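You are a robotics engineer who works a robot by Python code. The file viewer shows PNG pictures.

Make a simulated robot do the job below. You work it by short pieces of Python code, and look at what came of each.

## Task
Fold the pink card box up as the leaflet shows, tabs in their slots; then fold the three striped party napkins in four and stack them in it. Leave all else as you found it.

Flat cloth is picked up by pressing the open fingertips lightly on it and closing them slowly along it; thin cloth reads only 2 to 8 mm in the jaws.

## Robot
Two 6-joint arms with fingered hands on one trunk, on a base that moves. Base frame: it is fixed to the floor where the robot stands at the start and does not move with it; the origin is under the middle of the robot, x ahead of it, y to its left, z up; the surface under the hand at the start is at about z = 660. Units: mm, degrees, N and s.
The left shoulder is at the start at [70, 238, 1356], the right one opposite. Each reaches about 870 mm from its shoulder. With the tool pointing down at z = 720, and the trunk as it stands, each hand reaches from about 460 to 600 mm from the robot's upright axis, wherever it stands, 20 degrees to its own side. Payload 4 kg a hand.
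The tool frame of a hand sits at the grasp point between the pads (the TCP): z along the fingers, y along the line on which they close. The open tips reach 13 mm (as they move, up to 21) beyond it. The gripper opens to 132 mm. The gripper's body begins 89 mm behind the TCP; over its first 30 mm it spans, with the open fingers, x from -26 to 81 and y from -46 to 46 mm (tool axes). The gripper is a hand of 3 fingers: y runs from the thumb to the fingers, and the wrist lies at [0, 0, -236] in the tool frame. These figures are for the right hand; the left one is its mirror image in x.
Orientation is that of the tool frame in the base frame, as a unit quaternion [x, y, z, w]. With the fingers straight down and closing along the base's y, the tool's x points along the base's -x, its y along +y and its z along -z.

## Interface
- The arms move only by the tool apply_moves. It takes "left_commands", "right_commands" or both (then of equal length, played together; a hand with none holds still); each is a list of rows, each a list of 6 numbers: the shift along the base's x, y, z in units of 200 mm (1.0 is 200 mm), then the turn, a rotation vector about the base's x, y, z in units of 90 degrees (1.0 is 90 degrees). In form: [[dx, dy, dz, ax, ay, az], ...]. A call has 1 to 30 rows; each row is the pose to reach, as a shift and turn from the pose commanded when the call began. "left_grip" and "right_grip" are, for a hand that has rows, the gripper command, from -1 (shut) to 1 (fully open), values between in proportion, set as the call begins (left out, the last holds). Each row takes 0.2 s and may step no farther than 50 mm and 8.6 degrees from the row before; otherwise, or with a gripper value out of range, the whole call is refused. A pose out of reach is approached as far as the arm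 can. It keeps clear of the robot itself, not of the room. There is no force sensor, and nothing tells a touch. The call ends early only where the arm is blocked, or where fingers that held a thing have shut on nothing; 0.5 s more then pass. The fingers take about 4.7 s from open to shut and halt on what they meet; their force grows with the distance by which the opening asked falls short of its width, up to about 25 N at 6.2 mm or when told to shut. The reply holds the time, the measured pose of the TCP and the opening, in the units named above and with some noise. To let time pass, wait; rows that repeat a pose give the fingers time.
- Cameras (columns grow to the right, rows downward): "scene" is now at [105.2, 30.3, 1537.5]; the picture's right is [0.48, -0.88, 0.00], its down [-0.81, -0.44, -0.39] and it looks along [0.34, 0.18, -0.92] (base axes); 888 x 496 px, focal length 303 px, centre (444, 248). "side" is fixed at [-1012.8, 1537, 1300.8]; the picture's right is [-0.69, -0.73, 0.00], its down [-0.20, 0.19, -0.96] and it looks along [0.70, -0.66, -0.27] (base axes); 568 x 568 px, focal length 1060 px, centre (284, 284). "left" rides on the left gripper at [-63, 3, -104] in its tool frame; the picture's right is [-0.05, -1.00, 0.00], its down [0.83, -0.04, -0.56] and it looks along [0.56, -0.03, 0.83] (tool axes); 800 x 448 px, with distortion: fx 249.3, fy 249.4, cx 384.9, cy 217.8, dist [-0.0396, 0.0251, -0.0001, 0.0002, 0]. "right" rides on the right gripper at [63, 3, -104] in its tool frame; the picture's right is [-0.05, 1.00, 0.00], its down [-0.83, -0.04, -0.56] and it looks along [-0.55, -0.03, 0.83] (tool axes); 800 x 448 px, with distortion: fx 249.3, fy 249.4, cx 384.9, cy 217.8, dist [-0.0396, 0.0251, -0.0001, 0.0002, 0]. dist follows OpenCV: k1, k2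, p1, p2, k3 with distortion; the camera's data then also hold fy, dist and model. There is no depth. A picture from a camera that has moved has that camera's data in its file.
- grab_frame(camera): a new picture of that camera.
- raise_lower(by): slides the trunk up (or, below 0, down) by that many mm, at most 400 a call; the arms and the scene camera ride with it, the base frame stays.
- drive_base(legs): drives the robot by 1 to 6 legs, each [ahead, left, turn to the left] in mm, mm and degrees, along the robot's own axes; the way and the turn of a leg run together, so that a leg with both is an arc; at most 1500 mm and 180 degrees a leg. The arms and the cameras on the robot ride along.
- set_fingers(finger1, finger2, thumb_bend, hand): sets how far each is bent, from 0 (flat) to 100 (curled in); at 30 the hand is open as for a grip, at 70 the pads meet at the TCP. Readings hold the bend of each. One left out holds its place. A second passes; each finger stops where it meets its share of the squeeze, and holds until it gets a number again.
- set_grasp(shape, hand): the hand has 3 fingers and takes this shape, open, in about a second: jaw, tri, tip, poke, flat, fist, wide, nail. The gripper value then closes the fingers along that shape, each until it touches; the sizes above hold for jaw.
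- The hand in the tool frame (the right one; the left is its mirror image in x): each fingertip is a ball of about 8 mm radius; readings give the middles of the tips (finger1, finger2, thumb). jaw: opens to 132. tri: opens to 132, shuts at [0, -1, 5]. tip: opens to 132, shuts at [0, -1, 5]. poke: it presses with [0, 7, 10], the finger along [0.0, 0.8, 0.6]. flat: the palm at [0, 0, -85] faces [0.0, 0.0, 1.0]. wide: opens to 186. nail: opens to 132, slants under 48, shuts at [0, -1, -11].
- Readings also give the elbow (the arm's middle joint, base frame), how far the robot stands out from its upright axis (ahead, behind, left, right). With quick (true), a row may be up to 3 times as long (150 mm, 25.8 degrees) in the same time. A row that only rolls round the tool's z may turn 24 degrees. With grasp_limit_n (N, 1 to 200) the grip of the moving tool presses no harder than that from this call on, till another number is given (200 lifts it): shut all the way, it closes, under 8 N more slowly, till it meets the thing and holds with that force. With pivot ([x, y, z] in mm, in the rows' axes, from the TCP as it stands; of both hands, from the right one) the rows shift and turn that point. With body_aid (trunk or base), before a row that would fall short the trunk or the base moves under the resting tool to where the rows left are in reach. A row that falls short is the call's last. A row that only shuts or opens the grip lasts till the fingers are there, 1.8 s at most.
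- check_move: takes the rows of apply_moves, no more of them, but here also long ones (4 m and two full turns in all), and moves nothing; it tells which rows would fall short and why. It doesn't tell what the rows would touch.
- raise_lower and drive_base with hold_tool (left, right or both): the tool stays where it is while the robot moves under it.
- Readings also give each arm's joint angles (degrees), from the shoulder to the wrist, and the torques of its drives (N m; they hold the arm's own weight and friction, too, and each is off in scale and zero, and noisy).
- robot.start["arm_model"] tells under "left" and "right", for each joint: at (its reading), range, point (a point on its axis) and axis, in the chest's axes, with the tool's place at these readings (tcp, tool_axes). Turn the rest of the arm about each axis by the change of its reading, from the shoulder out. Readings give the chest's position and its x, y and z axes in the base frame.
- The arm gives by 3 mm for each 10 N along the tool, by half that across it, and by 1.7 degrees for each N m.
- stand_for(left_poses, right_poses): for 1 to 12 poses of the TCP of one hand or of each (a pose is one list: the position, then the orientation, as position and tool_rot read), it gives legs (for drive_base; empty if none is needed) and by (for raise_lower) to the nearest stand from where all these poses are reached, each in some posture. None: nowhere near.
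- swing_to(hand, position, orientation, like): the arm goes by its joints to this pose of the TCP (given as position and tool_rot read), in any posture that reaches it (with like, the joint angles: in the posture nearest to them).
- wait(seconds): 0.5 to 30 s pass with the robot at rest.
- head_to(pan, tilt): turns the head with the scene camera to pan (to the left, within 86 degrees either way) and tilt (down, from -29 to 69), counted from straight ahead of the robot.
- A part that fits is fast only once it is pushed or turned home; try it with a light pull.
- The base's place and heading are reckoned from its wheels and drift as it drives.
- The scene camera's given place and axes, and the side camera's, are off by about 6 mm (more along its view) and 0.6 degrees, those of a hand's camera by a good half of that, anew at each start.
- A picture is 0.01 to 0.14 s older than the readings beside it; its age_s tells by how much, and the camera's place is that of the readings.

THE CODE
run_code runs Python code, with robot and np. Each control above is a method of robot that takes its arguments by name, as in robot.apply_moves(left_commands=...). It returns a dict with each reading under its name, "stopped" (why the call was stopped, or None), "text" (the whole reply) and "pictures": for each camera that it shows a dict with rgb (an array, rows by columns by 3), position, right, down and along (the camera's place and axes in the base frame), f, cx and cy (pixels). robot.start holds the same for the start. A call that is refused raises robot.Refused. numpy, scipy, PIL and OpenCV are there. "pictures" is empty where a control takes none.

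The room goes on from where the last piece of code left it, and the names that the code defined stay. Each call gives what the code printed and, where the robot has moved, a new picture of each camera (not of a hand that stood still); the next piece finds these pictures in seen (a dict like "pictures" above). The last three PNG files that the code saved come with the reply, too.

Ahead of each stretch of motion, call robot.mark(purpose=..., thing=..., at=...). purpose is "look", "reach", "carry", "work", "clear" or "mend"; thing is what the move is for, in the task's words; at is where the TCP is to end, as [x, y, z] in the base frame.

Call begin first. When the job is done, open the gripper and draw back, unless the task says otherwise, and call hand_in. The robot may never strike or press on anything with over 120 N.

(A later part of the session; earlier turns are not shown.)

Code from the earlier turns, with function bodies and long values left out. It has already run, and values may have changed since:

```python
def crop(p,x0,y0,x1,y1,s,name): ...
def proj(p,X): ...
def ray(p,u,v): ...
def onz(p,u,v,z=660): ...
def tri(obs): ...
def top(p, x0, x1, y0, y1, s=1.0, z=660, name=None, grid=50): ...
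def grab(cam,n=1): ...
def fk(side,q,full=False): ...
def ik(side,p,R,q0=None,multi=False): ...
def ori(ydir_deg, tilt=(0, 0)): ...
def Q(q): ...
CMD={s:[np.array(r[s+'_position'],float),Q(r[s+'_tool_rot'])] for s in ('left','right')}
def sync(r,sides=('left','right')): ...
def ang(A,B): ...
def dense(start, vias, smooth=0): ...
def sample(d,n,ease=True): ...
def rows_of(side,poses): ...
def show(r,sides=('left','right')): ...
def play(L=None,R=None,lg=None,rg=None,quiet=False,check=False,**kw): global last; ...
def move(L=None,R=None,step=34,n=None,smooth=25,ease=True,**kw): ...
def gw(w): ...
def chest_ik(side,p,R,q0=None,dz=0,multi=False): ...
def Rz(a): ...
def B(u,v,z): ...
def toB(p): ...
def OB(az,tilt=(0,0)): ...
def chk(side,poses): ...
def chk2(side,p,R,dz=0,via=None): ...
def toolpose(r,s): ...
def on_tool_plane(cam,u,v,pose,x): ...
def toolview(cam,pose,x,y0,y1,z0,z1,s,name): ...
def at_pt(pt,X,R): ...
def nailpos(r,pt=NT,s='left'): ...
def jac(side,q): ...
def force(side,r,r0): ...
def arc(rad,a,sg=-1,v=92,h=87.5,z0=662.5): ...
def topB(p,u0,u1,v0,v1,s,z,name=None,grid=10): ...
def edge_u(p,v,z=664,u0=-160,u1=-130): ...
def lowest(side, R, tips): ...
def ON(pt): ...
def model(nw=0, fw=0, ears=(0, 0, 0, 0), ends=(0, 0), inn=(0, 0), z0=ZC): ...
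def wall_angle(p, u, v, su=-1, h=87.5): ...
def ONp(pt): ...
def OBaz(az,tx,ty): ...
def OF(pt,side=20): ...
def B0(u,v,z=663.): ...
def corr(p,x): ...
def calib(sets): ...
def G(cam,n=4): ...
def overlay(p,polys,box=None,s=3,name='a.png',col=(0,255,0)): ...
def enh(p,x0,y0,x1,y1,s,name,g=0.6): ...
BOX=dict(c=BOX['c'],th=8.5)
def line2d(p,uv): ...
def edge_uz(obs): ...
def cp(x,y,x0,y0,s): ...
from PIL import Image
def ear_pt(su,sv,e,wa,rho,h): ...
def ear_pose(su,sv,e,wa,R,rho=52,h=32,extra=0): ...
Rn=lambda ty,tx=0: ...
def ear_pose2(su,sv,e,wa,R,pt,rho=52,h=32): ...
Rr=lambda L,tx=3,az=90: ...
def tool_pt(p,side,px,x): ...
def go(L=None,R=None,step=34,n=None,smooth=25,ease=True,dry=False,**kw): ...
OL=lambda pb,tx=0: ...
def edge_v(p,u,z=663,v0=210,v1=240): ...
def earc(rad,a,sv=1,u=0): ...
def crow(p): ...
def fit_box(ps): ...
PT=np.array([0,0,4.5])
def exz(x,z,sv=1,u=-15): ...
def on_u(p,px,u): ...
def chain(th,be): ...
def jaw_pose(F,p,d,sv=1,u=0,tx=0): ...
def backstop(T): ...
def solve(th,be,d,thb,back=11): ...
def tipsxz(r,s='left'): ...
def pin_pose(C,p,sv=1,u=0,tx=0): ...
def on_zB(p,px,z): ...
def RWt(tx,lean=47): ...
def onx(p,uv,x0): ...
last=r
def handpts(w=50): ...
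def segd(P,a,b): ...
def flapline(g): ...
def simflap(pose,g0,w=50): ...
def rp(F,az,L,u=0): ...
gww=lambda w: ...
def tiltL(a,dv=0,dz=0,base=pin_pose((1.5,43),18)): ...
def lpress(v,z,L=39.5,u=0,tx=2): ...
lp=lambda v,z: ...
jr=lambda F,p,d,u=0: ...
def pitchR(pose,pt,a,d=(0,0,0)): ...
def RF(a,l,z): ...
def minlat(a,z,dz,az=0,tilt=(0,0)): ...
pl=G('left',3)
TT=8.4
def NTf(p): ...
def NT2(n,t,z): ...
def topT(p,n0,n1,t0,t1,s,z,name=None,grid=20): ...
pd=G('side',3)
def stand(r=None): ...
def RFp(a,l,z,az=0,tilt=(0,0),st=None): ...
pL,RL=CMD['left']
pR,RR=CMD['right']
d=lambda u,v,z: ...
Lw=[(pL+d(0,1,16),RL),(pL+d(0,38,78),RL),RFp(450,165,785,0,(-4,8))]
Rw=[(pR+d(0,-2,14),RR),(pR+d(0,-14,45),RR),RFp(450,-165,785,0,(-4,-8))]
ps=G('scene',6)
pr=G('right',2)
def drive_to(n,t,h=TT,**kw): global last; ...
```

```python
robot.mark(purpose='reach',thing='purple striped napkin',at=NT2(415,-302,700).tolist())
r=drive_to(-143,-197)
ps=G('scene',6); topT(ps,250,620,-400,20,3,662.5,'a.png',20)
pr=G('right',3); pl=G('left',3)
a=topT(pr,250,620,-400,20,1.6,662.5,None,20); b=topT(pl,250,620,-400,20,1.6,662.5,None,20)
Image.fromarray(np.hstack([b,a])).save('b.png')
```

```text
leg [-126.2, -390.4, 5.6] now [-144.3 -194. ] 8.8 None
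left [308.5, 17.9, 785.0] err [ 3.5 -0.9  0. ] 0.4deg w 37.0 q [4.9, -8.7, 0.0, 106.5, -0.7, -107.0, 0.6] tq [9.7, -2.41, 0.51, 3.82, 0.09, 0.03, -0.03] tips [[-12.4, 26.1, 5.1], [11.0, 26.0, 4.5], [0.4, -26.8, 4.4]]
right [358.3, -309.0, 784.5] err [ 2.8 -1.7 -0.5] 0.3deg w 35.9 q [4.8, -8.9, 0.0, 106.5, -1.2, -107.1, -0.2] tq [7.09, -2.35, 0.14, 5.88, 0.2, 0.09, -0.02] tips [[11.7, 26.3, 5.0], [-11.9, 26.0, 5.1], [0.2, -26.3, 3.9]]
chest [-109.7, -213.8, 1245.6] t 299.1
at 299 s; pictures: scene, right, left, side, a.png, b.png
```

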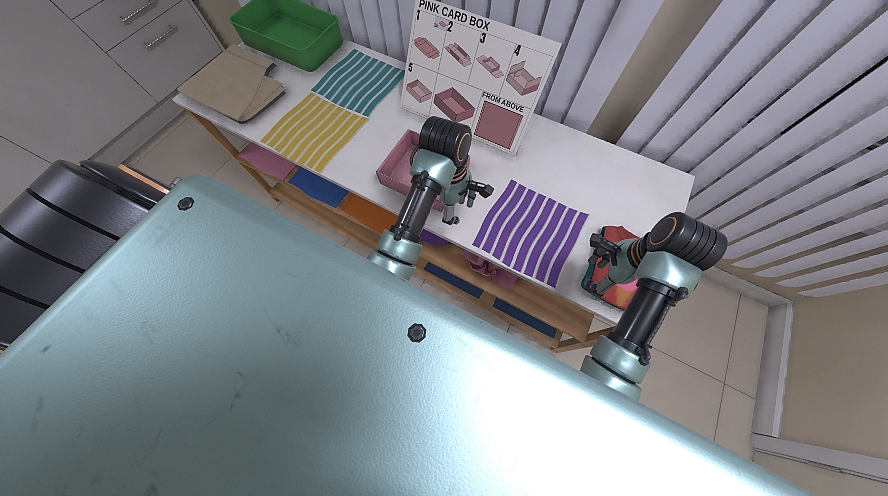

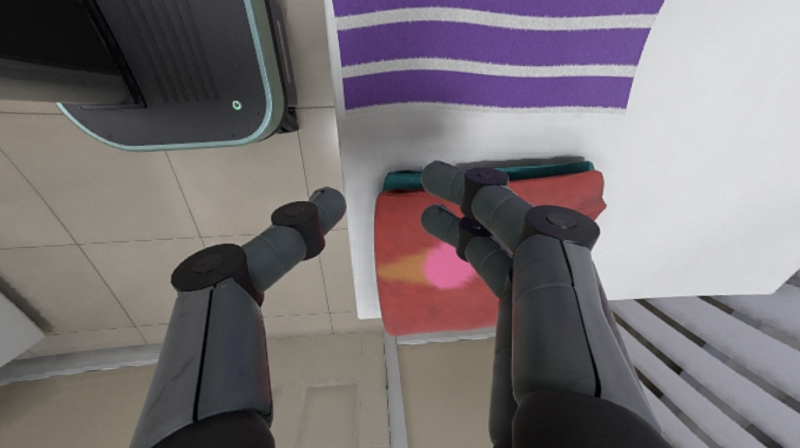

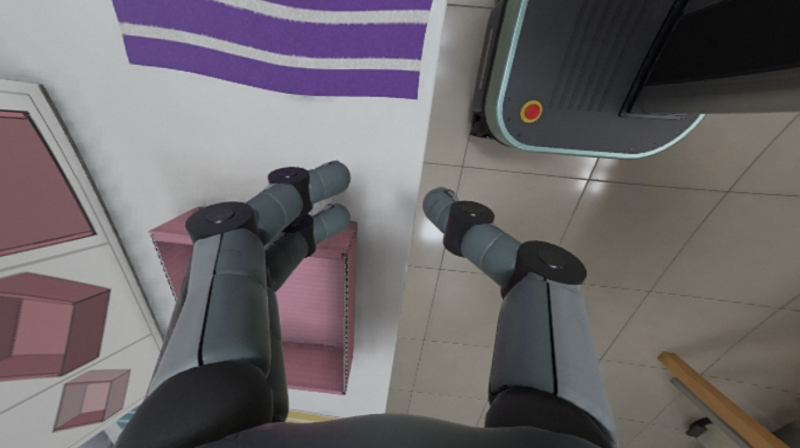

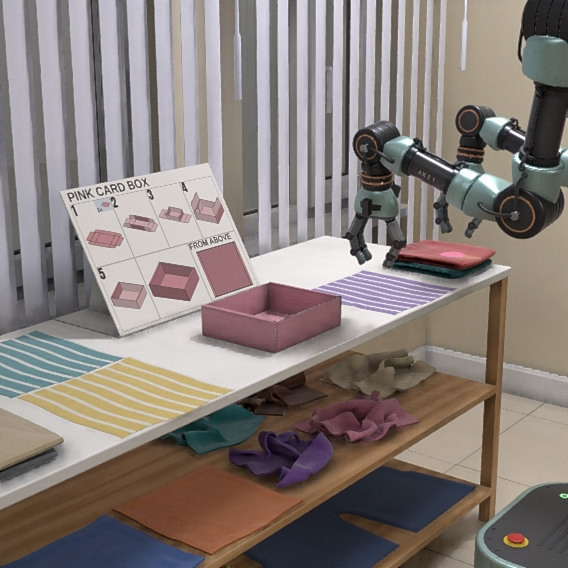

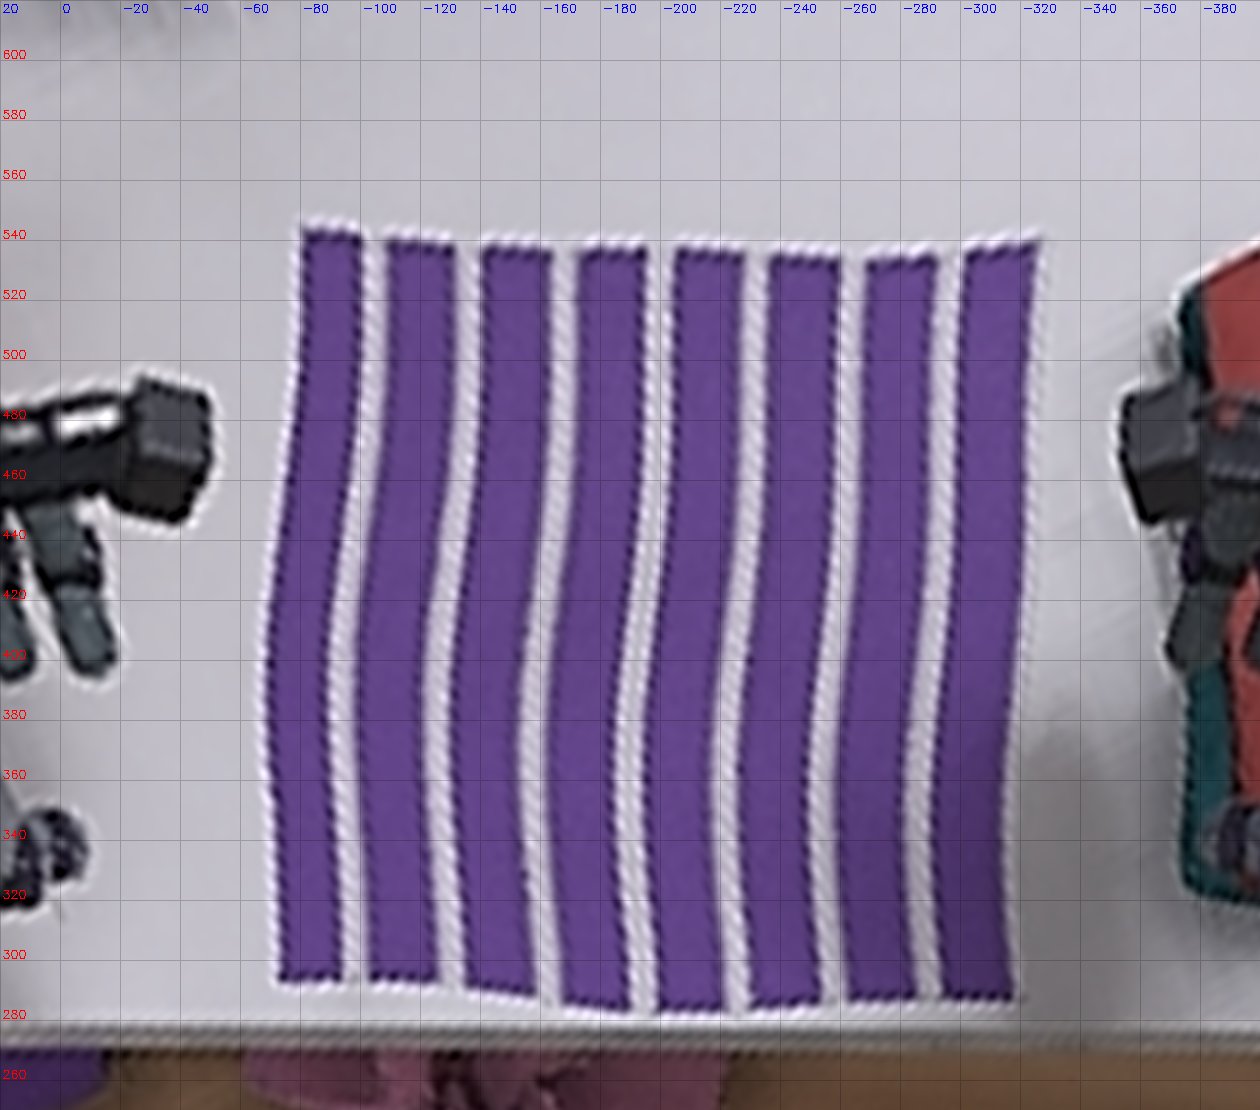

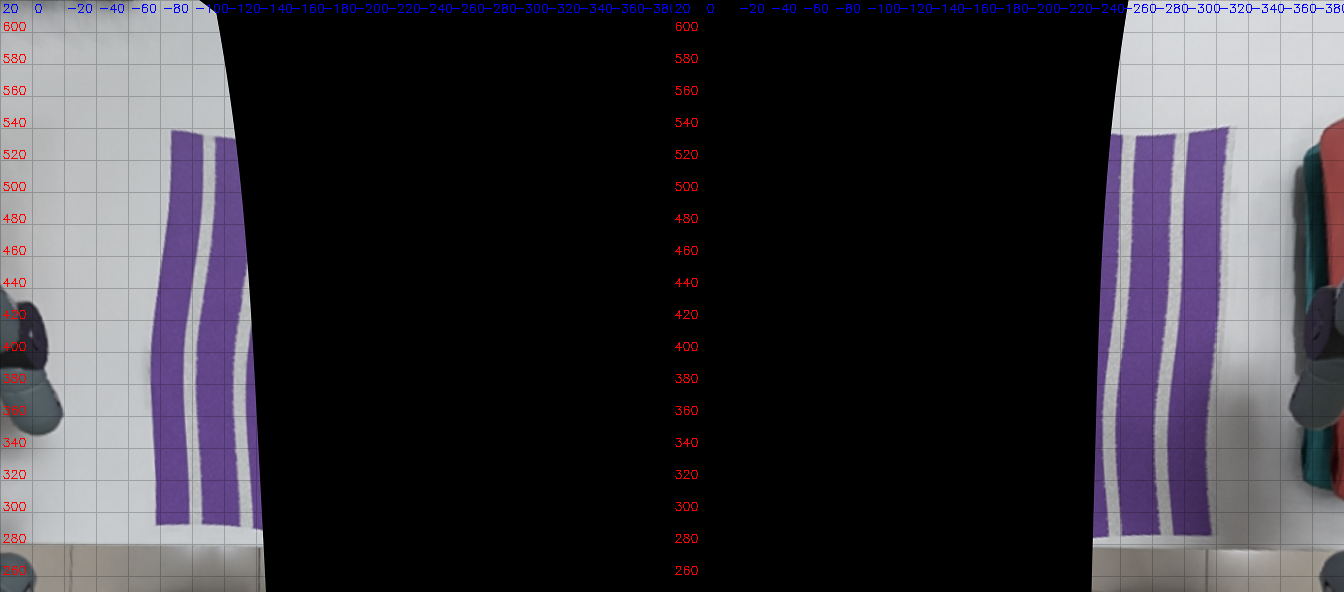

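```python
def TP(n,t,z,az=0,tilt=(0,0)): return (NT2(n,t,z),Rz(TT)@ori(az,tilt))
def tipsT(r,s):
    P,R=toolpose(r,s); return [np.round(np.r_[NTf(P+R@t),(P+R@t)[2]],1).tolist() for t in r[s+'_fingertips']]
nL,tL,nR,tR=416,-93,413,-303
Lw=[TP(400,tL+22,730,0,(-2,7)),TP(nL,tL+2,695,0,(0,3)),TP(nL,tL,678,0,(0,1))]
Rw=[TP(398,tR-12,730,0,(-2,-7)),TP(nR,tR,695,0,(0,-2)),TP(nR,tR,678,0,(0,0))]
go(L=Lw+[TP(nL,tL,673,0,(0,1))],R=Rw+[TP(nR,tR,673)],smooth=12,dry=True)
robot.mark(purpose='reach',thing='purple striped napkin',at=Rw[-1][0].tolist())
r=go(L=Lw,R=Rw,smooth=12,n=8)
print(tipsT(r,'left'),tipsT(r,'right'))
pr=G('right',3); pl=G('left',3)
Image.fromarray(np.vstack([pl['rgb'],pr['rgb']])).resize((1200,1344),Image.BICUBIC).save('a.png')
pd=G('side',4); crop(pd,290,200,480,330,6,'b.png')
```

```text
Traceback (most recent call last):
  File "code164", line 7, in <module>
    go(L=Lw+[TP(nL,tL,673,0,(0,1))],R=Rw+[TP(nR,tR,673)],smooth=12,dry=True)
    ~~^^^^^^^^^^^^^^^^^^^^^^^^^^^^^^^^^^^^^^^^^^^^^^^^^^^^^^^^^^^^^^^^^^^^^^
  File "code76", line 11, in go
    if 'short' in t: raise RuntimeError('not moved: '+t.split('\n')[0])
                     ^^^^^^^^^^^^^^^^^^^^^^^^^^^^^^^^^^^^^^^^^^^^^^^^^^
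RuntimeError: not moved: left hand would fall short: row 2, 3, 4, 5, 6 (row 2: the arm would meet the robot's body; short by 27.0 mm and 1.0 degrees; another posture of the arm reaches the last pose; with body_aid the robot looks for a place from which the rows are in reach)
at 299 s; pictures: scene, side
```

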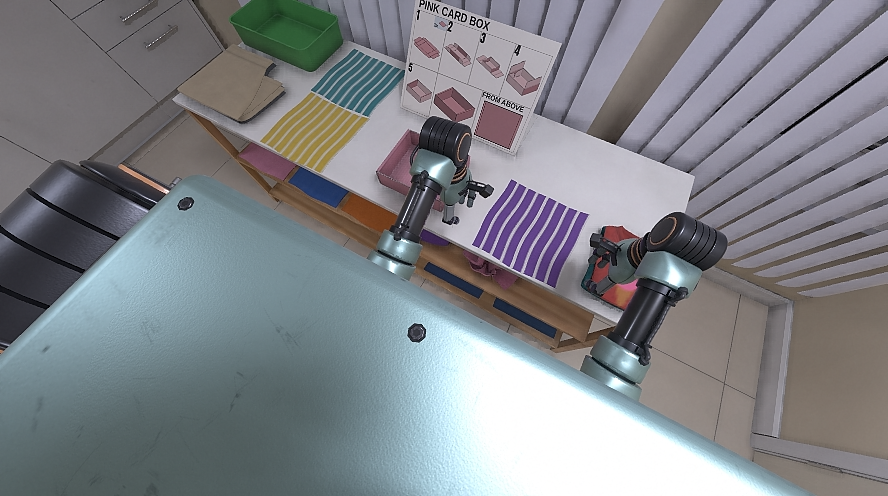

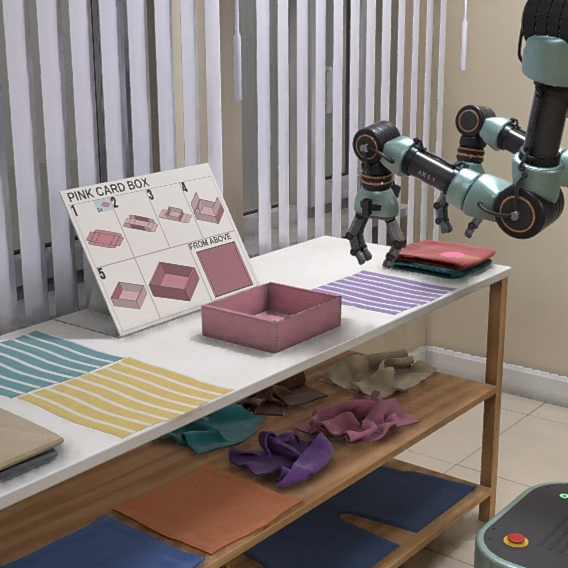

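```python
def j2lim(j1): return np.interp(j1,[-20,15,24,30,35,44,70],[-9.0,-9.0,-10.2,-11.8,-13.6,-16.6,-17])
def AL(side,n,t,z,az=0,tx=0,pt=(0,0,4.5),lmin=0,m=0.3,verbose=False):
    s=1 if side=='left' else -1; q=None
    for L in np.arange(lmin,60,1.0):
        pose=at_pt(pt,NT2(n,t,z),Rz(TT)@ori(az,(tx,s*L))); e,q=chest_ik(side,*pose,q0=q,multi=q is None)
        if e<1 and q[1]>=j2lim(q[0])+m: break
    if verbose: print(side,(n,t,z),'lean',L,q.round(),'e %.1f'%e)
    return pose
ptsL=[(370,-55,755),(405,-80,720),(nL,tL,690),(nL,tL,673.5)]; ptsR=[(368,-338,755),(403,-316,720),(nR,tR,690),(nR,tR,673.5)]
Lw=[AL('left',*p,verbose=True) for p in ptsL]; Rw=[AL('right',*p,verbose=True) for p in ptsR]
AL('left',nL,tL,668,verbose=True); AL('right',nR,tR,668,verbose=True)
go(L=Lw,R=Rw,smooth=12,n=9,dry=True)
```

```text
left (370, -55, 755) lean 10.0 [  18.   -9.    0.   84.    2. -102.    3.] e 0.0
left (405, -80, 720) lean 10.0 [ 25. -10.   0.  67.   1. -92.   4.] e 0.0
left (416, -93, 690) lean 9.0 [ 29. -11.   0.  55.  -1. -84.   5.] e 0.0
left (416, -93, 673.5) lean 7.0 [ 30. -11.   0.  50.  -3. -80.   6.] e 0.0
right (368, -338, 755) lean 8.0 [  18.   -9.    0.   85.   -1. -102.    3.] e 0.0
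right (403, -316, 720) lean 8.0 [ 25. -10.   0.  68.  -1. -92.   4.] e 0.0
right (413, -303, 690) lean 8.0 [ 28. -11.   0.  58.  -1. -85.   5.] e 0.0
right (413, -303, 673.5) lean 6.0 [ 29. -11.   0.  53.  -4. -82.   6.] e 0.0
left (416, -93, 668) lean 6.0 [ 31. -12.   0.  48.  -4. -79.   6.] e 0.0
right (413, -303, 668) lean 5.0 [ 29. -11.   0.  51.  -5. -80.   7.] e 0.0
in reach, 9 rows
at 299 s; pictures: scene, side
```

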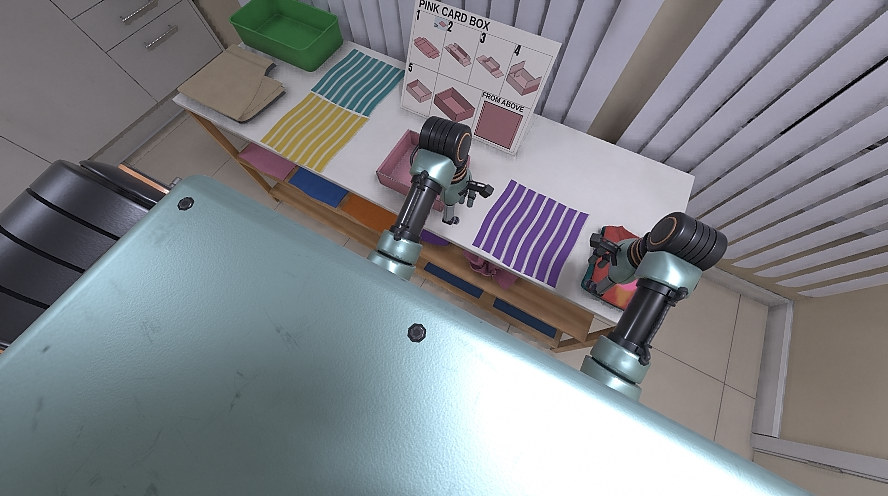

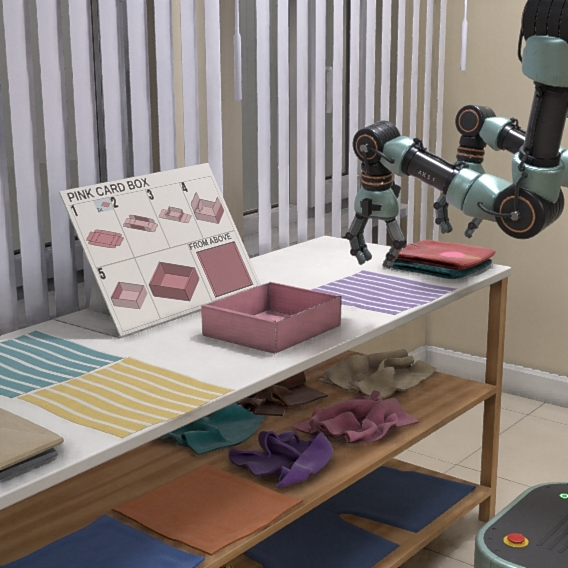

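```python
for L in (2,3,4,5):
    a=at_pt(PT,NT2(nL,tL,668.5),Rz(TT)@ori(0,(0,L))); b=at_pt(PT,NT2(nR,tR,668.5),Rz(TT)@ori(0,(0,-L+1)))
    print(L,chk('left',Lw+[a])[:60],chk('right',Rw+[b])[:60])
robot.mark(purpose='reach',thing='purple striped napkin',at=Rw[-1][0].tolist())
r=go(L=Lw,R=Rw,smooth=12,n=9)
print(tipsT(r,'left'),tipsT(r,'right'))
pr=G('right',3); pl=G('left',3)
Image.fromarray(np.vstack([pl['rgb'],pr['rgb']])).resize((1200,1344),Image.BICUBIC).save('a.png')
a=topT(pr,250,620,-400,20,1.6,662.5,None,20); b=topT(pl,250,620,-400,20,1.6,662.5,None,20)
Image.fromarray(np.hstack([b,a])).save('b.png')
```

```text
2 every row is in reach every row is in reach
3 every row is in reach every row is in reach
4 every row is in reach every row is in reach
5 every row is in reach every row is in reach
left [429.2, -31.4, 677.4] err [ 4.2 -0.7 -0.6] 0.5deg w 37.0 q [30.4, -11.8, 0.0, 50.3, -3.4, -80.1, 6.5] tq [16.37, -3.23, 0.48, 3.78, 0.09, -0.13, 0.0] tips [[-12.4, 26.1, 5.1], [11.0, 26.0, 4.5], [0.4, -26.8, 4.4]]
right [455.8, -241.0, 677.7] err [ 2.9 -1.1 -0.3] 0.4deg w 35.9 q [28.6, -10.9, 0.0, 53.7, -3.8, -81.9, 5.6] tq [11.45, -3.46, -0.11, 6.07, 0.08, 0.0, -0.08] tips [[11.7, 26.3, 5.0], [-11.9, 26.0, 5.1], [0.2, -26.3, 3.9]]
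chest [-108.2, -212.9, 1245.6] t 301.3
[[446.2, -106.5, 673.9], [445.9, -83.2, 671.7], [393.2, -94.1, 672.9]] [[441.9, -292.7, 674.0], [441.8, -316.2, 671.5], [389.4, -304.6, 673.8]]
code23:5: RuntimeWarning: overflow encountered in cast
  uv=proj(p,X).astype(np.float32); im=np.ascontiguousarray(cv2.remap(p['rgb'],uv[...,0],uv[...,1],cv2.INTER_CUBIC))
at 301 s; pictures: scene, right, left, side, a.png, b.png
```

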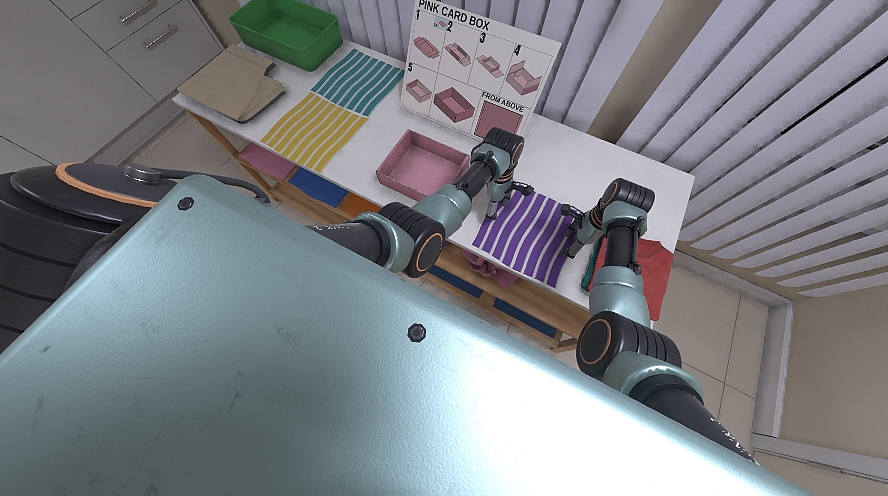

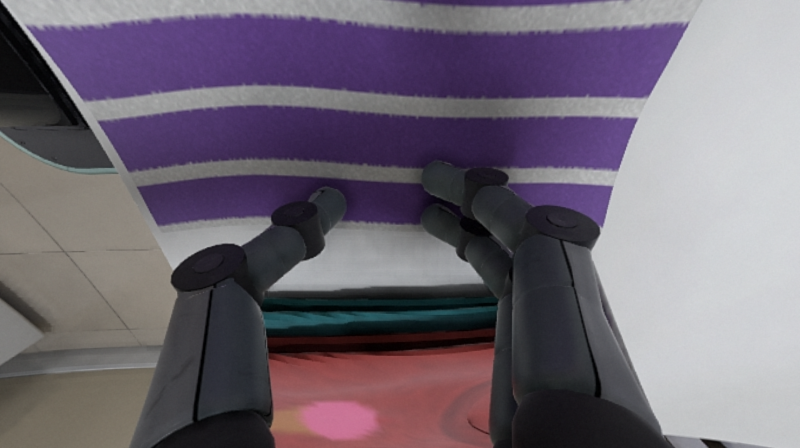

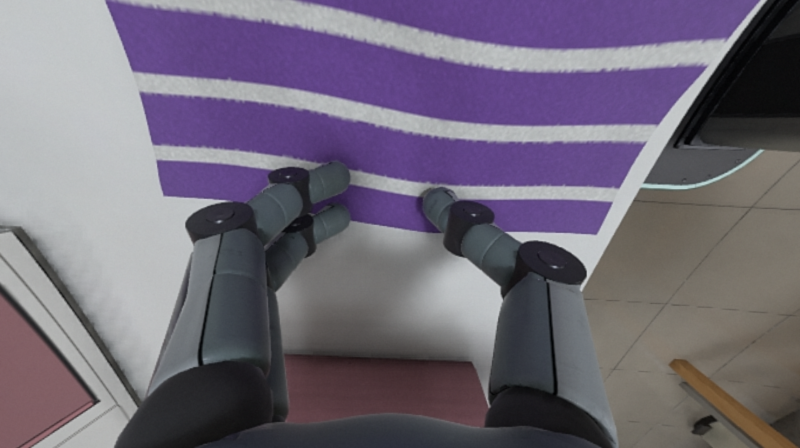

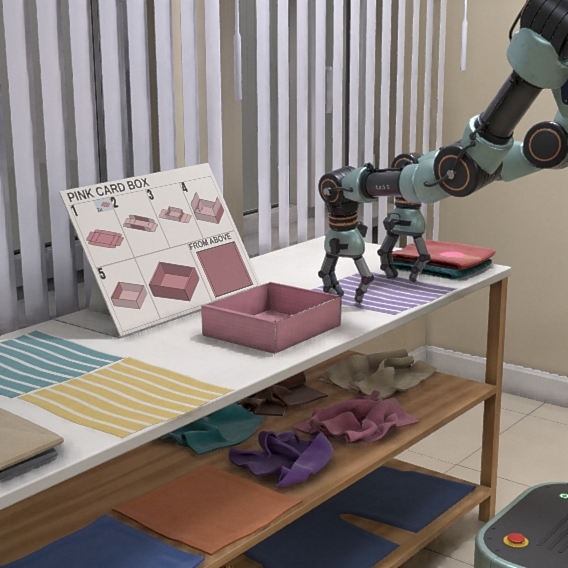

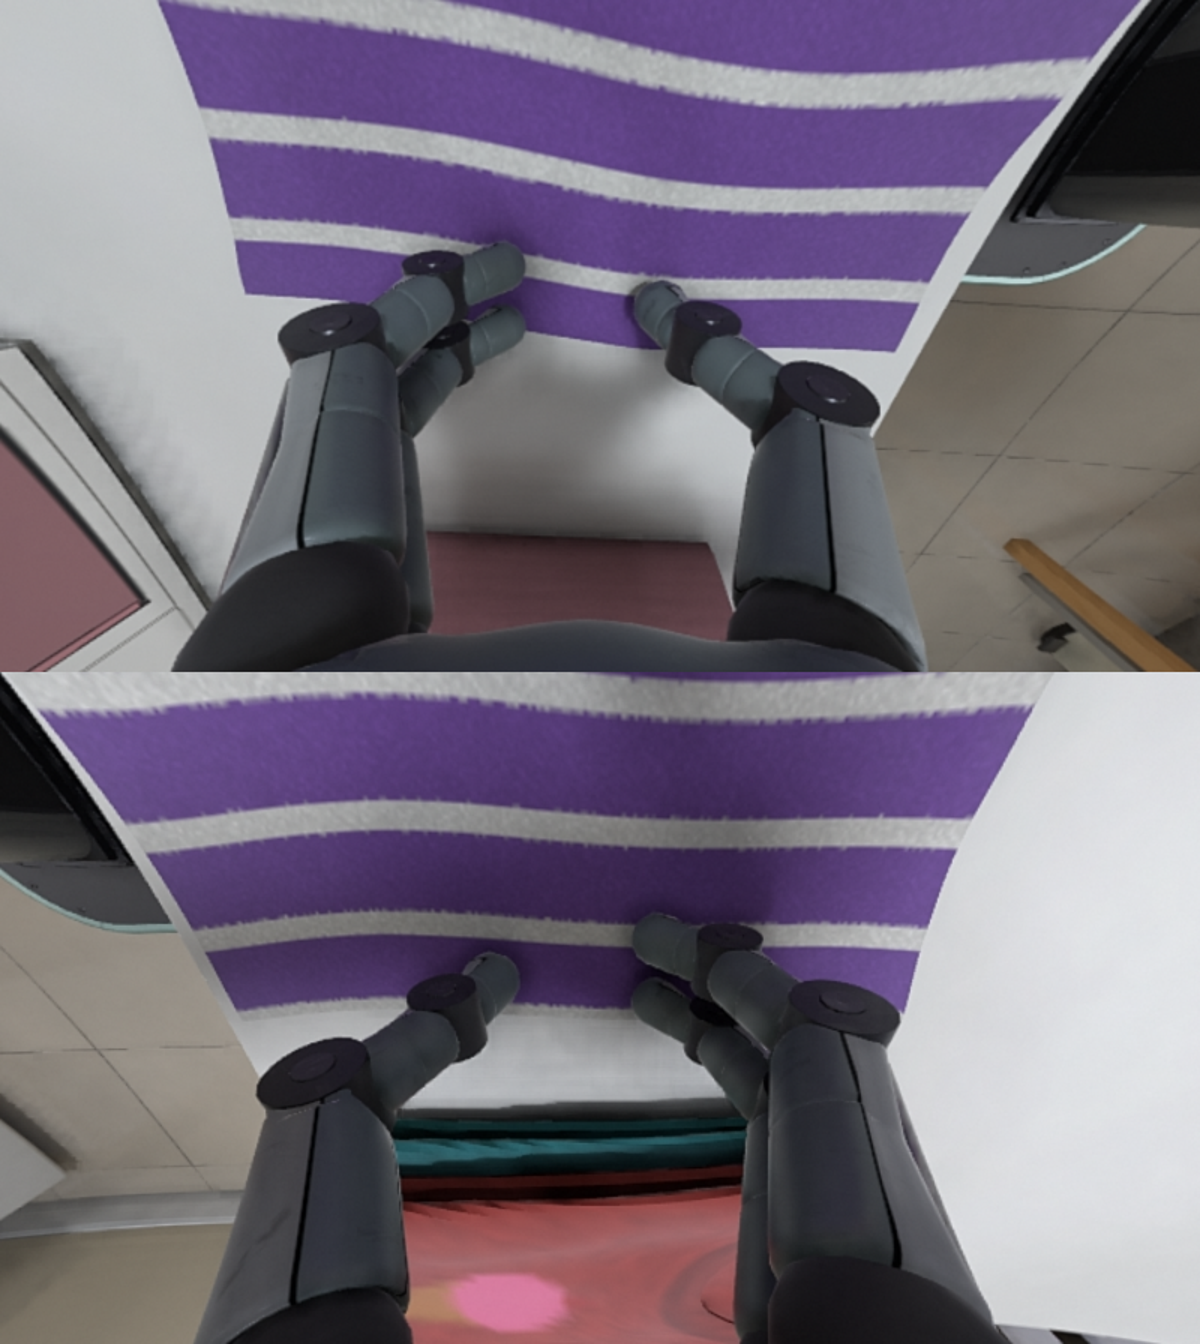

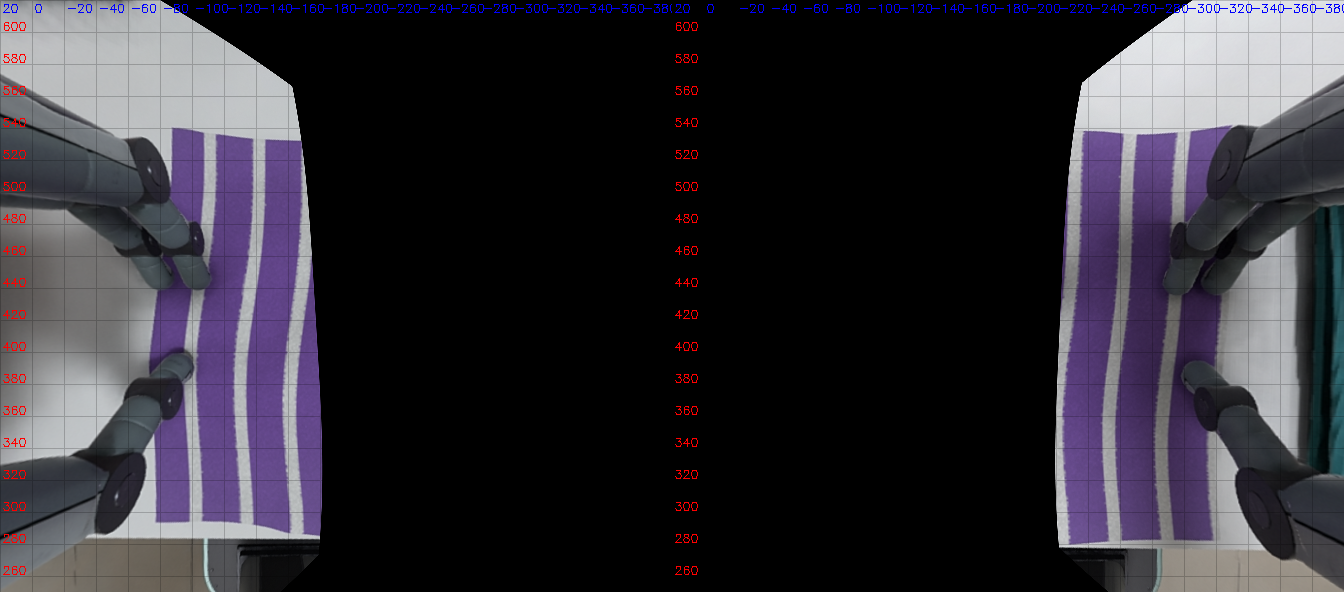

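```python
def resync(r=None,sides=('left','right'),dz=0.5):
    r=r or last
    for s in sides:
        e=np.array(r[s+'_position'])-CMD[s][0]; e[2]=0; CMD[s][0]=CMD[s][0]+e
resync()
HP=lambda n,t,z,az=0,tilt=(0,0),pt=PT: at_pt(pt,NT2(n,t,z),Rz(TT)@ori(az,tilt))
nL,tL,nR,tR=416.3,-96,411.8,-303
a=HP(nL,tL,668.5,0,(0,3)); b=HP(nR,tR,668.5,0,(0,-2))
r0=last
robot.mark(purpose='reach',thing='purple striped napkin',at=b[0].tolist())
r=go(L=[HP(nL,tL,672.5,0,(0,4.5)),a],R=[HP(nR,tR,672.5,0,(0,-3.5)),b],n=4,smooth=2)
print(tipsT(r,'left'),tipsT(r,'right'),force('left',r,r0),force('right',r,r0))
```

```text
left [426.2, -34.1, 674.7] err [ 0.4 -0.2  1.7] 0.7deg w 37.3 q [30.4, -13.6, 0.0, 49.2, -8.8, -79.5, 8.5] tq [13.16, -3.66, 0.56, 2.9, 0.02, -0.3, 0.01] tips [[-12.4, 26.1, 5.1], [11.0, 26.0, 4.5], [0.4, -26.8, 4.4]]
right [452.8, -239.6, 675.4] err [1.1 0.1 2.4] 0.7deg w 36.5 q [28.5, -12.9, 0.0, 52.7, -9.9, -81.2, 7.6] tq [9.43, -3.74, -0.03, 3.77, -0.03, -0.22, 0.0] tips [[11.7, 26.3, 5.0], [-11.9, 26.0, 5.1], [0.2, -26.3, 3.9]]
chest [-109.4, -213.4, 1245.8] t 302.5
[[442.9, -108.4, 670.5], [442.6, -85.0, 669.8], [389.9, -96.0, 670.1]] [[439.2, -291.2, 670.9], [439.1, -314.8, 670.2], [386.7, -303.0, 671.3]] [1.4 0.9 3.9] [ 0.4 -1.   4.6]
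at 302 s; pictures: scene, right, left, side
```

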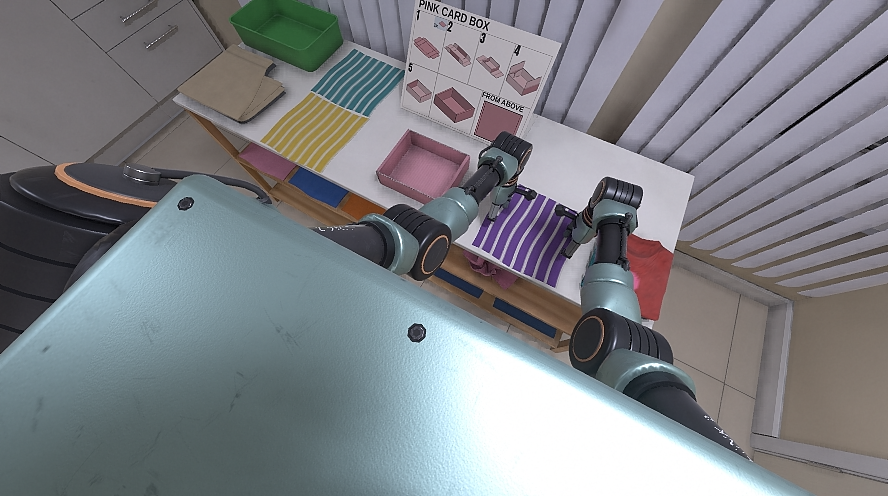

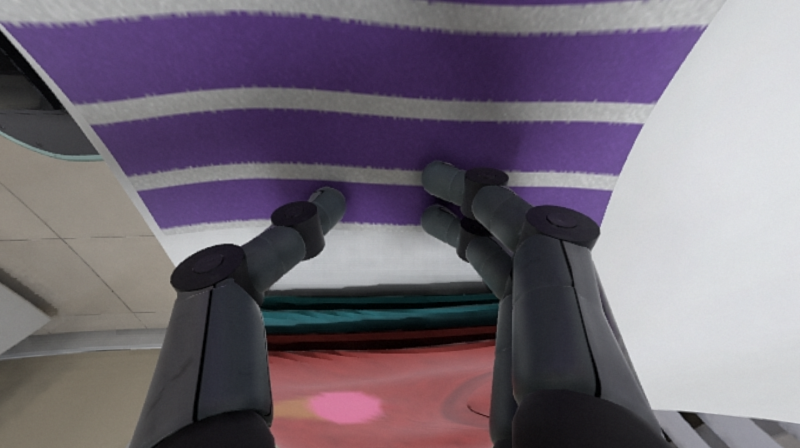

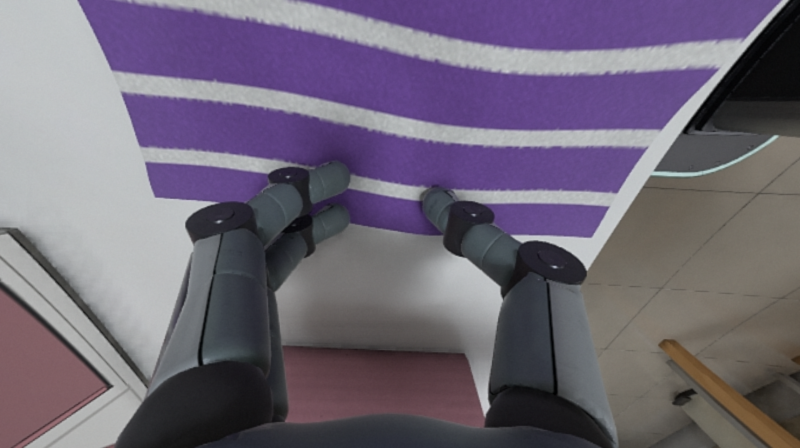

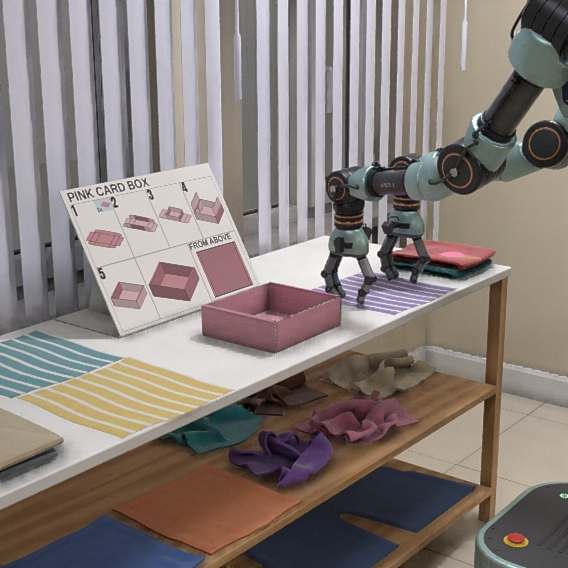

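```python
robot.mark(purpose='work',thing='purple striped napkin (pinch)',at=b[0].tolist())
r=play(L=[a],R=[b],lg=-1,rg=-1,grasp_limit_n=7)
print(r['left_bend'],r['right_bend'])
pr=G('right',3); pl=G('left',3)
Image.fromarray(np.vstack([pl['rgb'],pr['rgb']])).resize((1200,1344),Image.BICUBIC).save('a.png')
pd=G('side',4); crop(pd,290,200,480,330,6,'b.png')
```

```text
left [426.0, -35.1, 675.2] err [ 0.2 -1.2  2.2] 0.7deg w 0.0 q [30.6, -13.6, 0.0, 49.0, -8.7, -79.7, 8.5] tq [13.68, -1.93, 0.49, 2.83, -0.15, -0.13, -0.03] tips [[-11.1, 1.5, 6.3], [12.4, 7.3, 5.2], [0.0, -3.7, 4.0]]
right [452.7, -239.1, 676.0] err [1.  0.6 3. ] 0.6deg w 0.0 q [28.6, -12.9, 0.0, 52.7, -9.8, -81.3, 7.6] tq [8.63, -2.01, -0.22, 3.49, -0.11, -0.08, -0.04] tips [[11.9, 1.2, 5.7], [-11.4, 3.9, 5.1], [-0.3, -7.1, 5.1]]
chest [-109.6, -213.3, 1245.6] t 305.1
[72.0, 70.0, 70.0] [72.0, 71.0, 70.0]
at 305 s; pictures: scene, right, left, side, a.png, b.png
```

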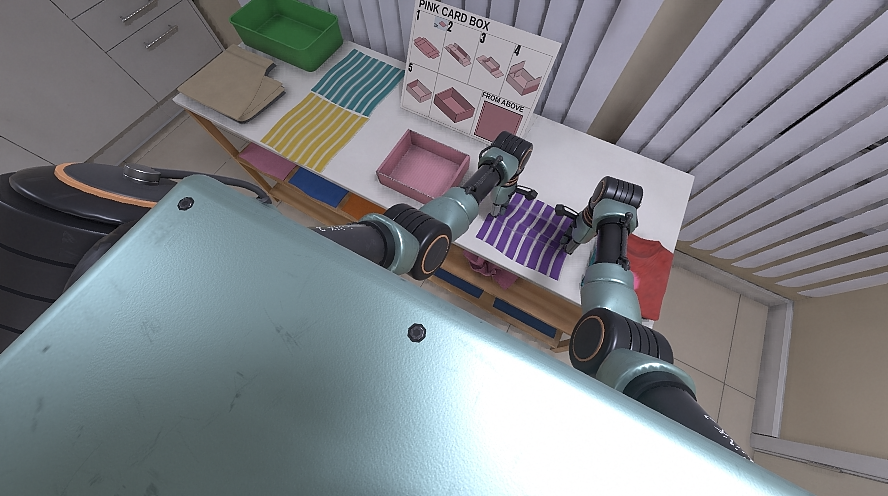

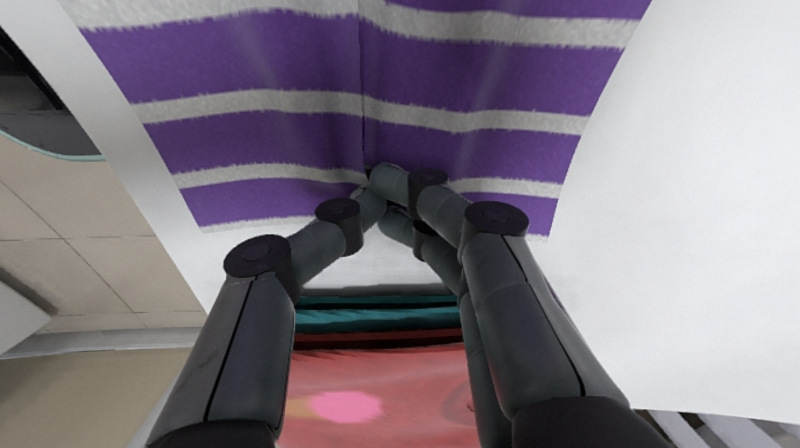

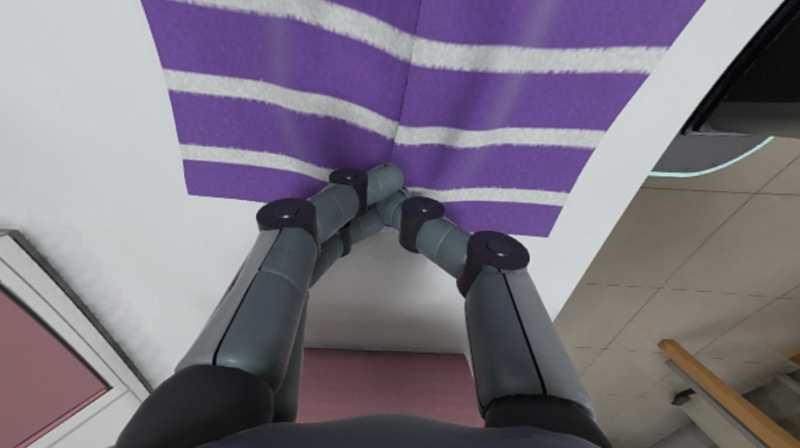

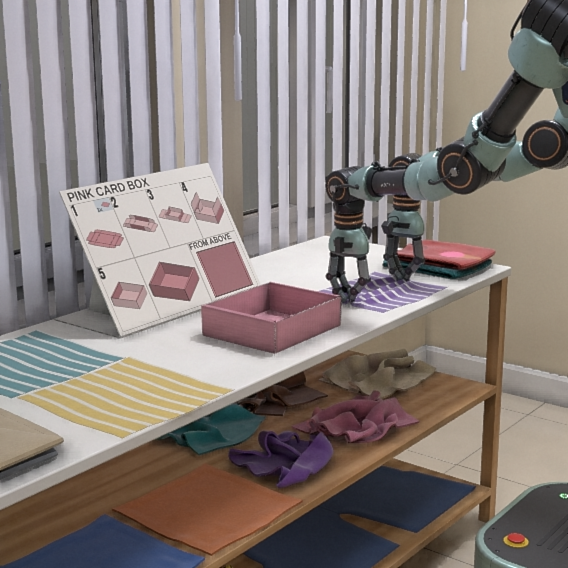

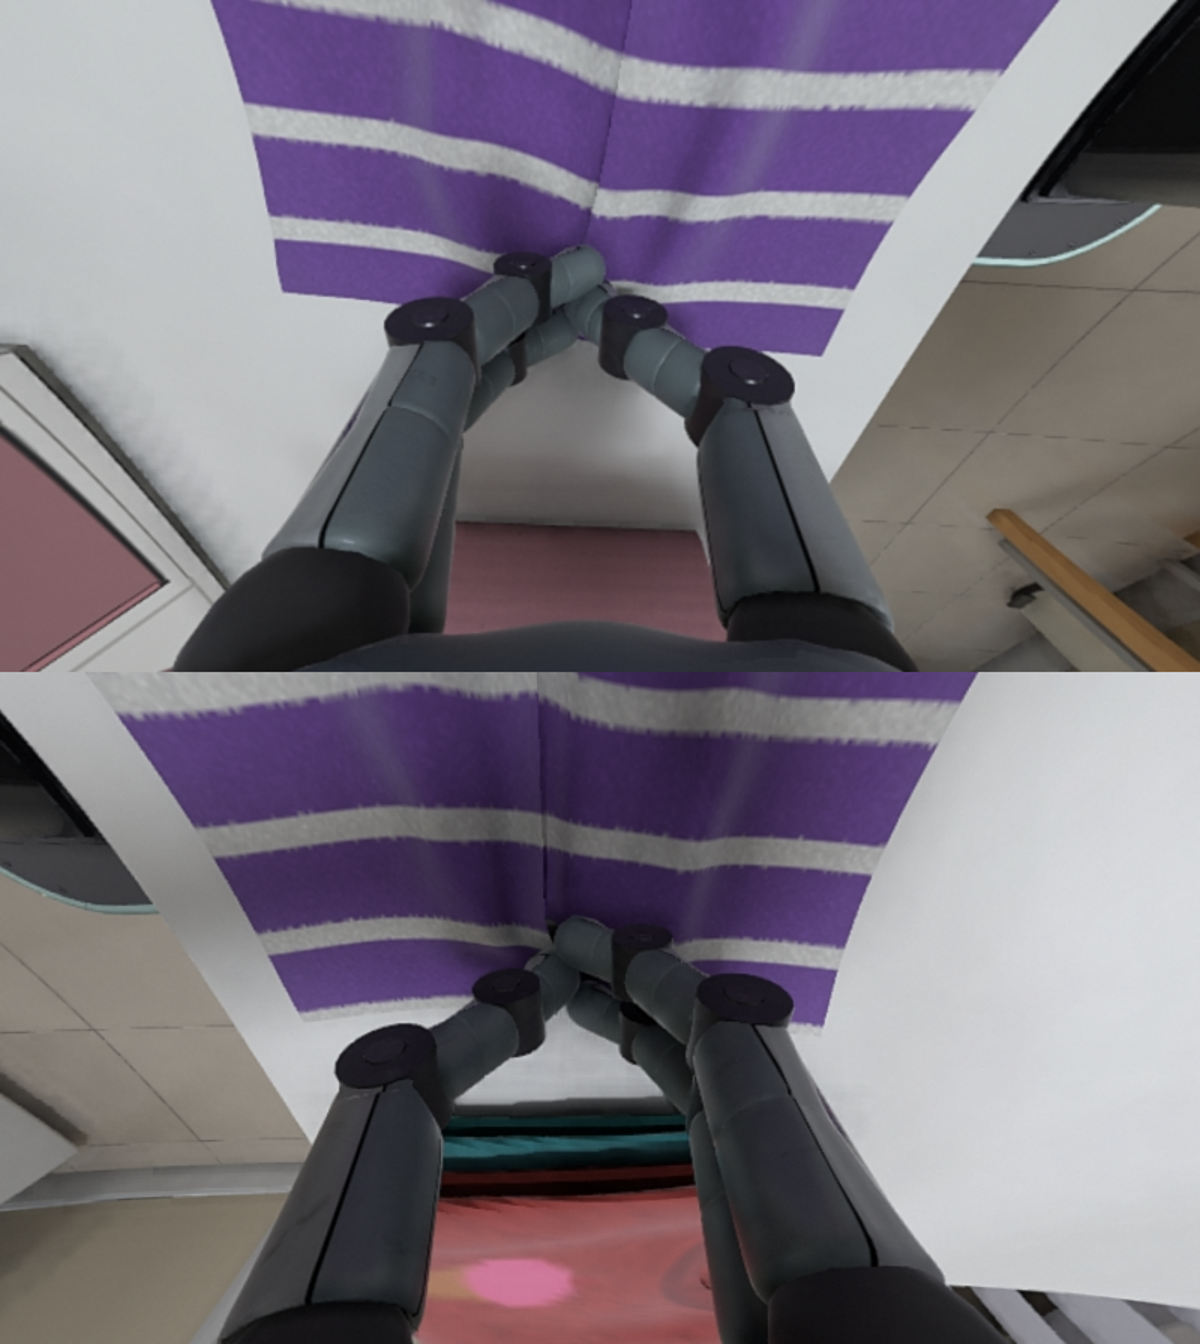

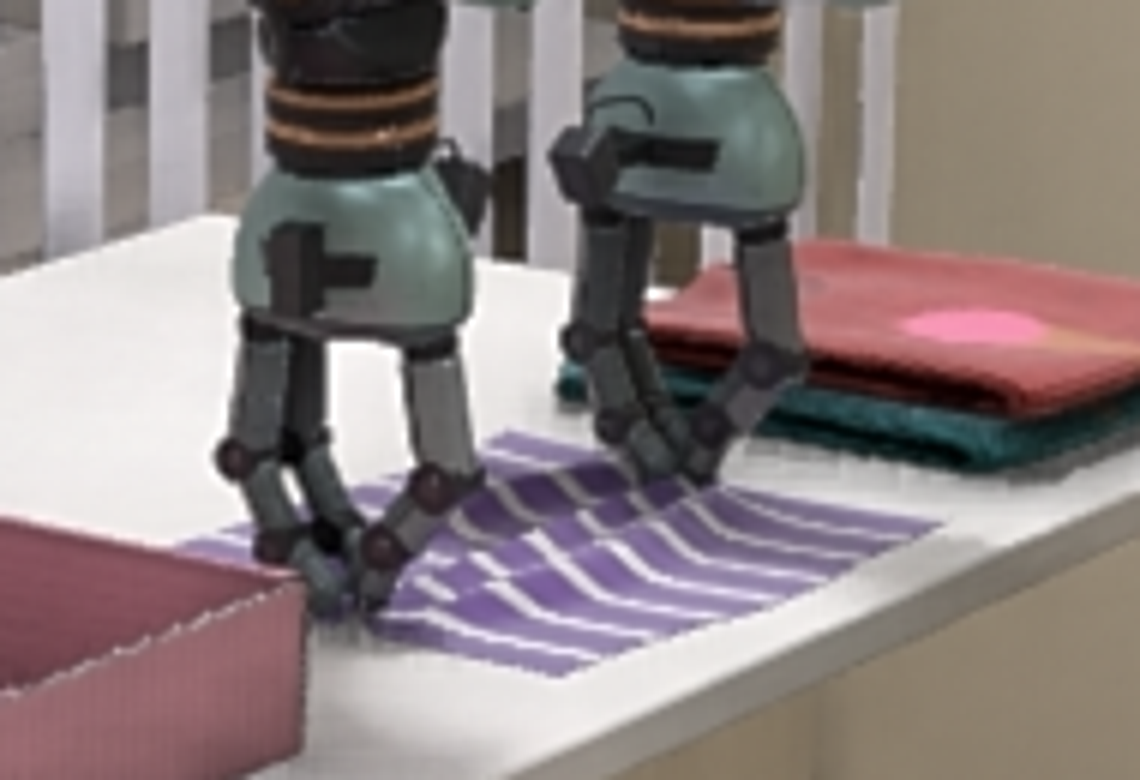

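```python
ptsL=[(nL+2,tL,685),(nL+10,tL,720)]; ptsR=[(nR+2,tR,685),(nR+12,tR,720)]
Lw=[AL('left',*p,verbose=True,m=0) for p in ptsL]; Rw=[AL('right',*p,verbose=True,m=0) for p in ptsR]
robot.mark(purpose='work',thing='purple striped napkin (first fold)',at=Rw[-1][0].tolist())
r=go(L=Lw,R=Rw,n=6,smooth=5)
pr=G('right',3); pl=G('left',3)
Image.fromarray(np.vstack([pl['rgb'],pr['rgb']])).resize((1200,1344),Image.BICUBIC).save('a.png')
pd=G('side',4); crop(pd,290,200,480,330,6,'b.png')
```

```text
left (418.3, -96, 685) lean 8.0 [ 30. -12.   0.  52.  -2. -82.   6.] e 0.0
left (426.3, -96, 720) lean 8.0 [ 31. -12.   0.  58.  -2. -88.   6.] e 0.0
right (413.8, -303, 685) lean 6.0 [ 28. -11.   0.  56.  -4. -84.   6.] e 0.0
right (423.8, -303, 720) lean 6.0 [ 30. -12.   0.  60.  -4. -90.   6.] e 0.0
left [435.3, -32.7, 723.9] err [-0.4 -0.6 -0.6] 0.5deg w 0.0 q [29.8, -12.5, 0.0, 59.6, -2.8, -88.8, 6.2] tq [17.11, -3.96, 0.54, 3.89, 0.09, 0.01, 0.0] tips [[-12.7, 2.8, 4.6], [11.8, 6.0, 4.3], [-0.8, -4.2, 3.4]]
right [463.5, -238.7, 723.4] err [-0.1 -0.4 -1.1] 0.7deg w 0.0 q [28.8, -11.9, 0.0, 61.5, -5.0, -90.0, 5.6] tq [11.87, -3.46, -0.04, 6.1, 0.09, -0.01, -0.05] tips [[12.1, 2.4, 3.5], [-11.8, 2.6, 5.2], [0.2, -5.1, 3.2]]
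chest [-108.1, -213.0, 1245.6] t 307.5
at 308 s; pictures: scene, right, left, side, a.png, b.png
```

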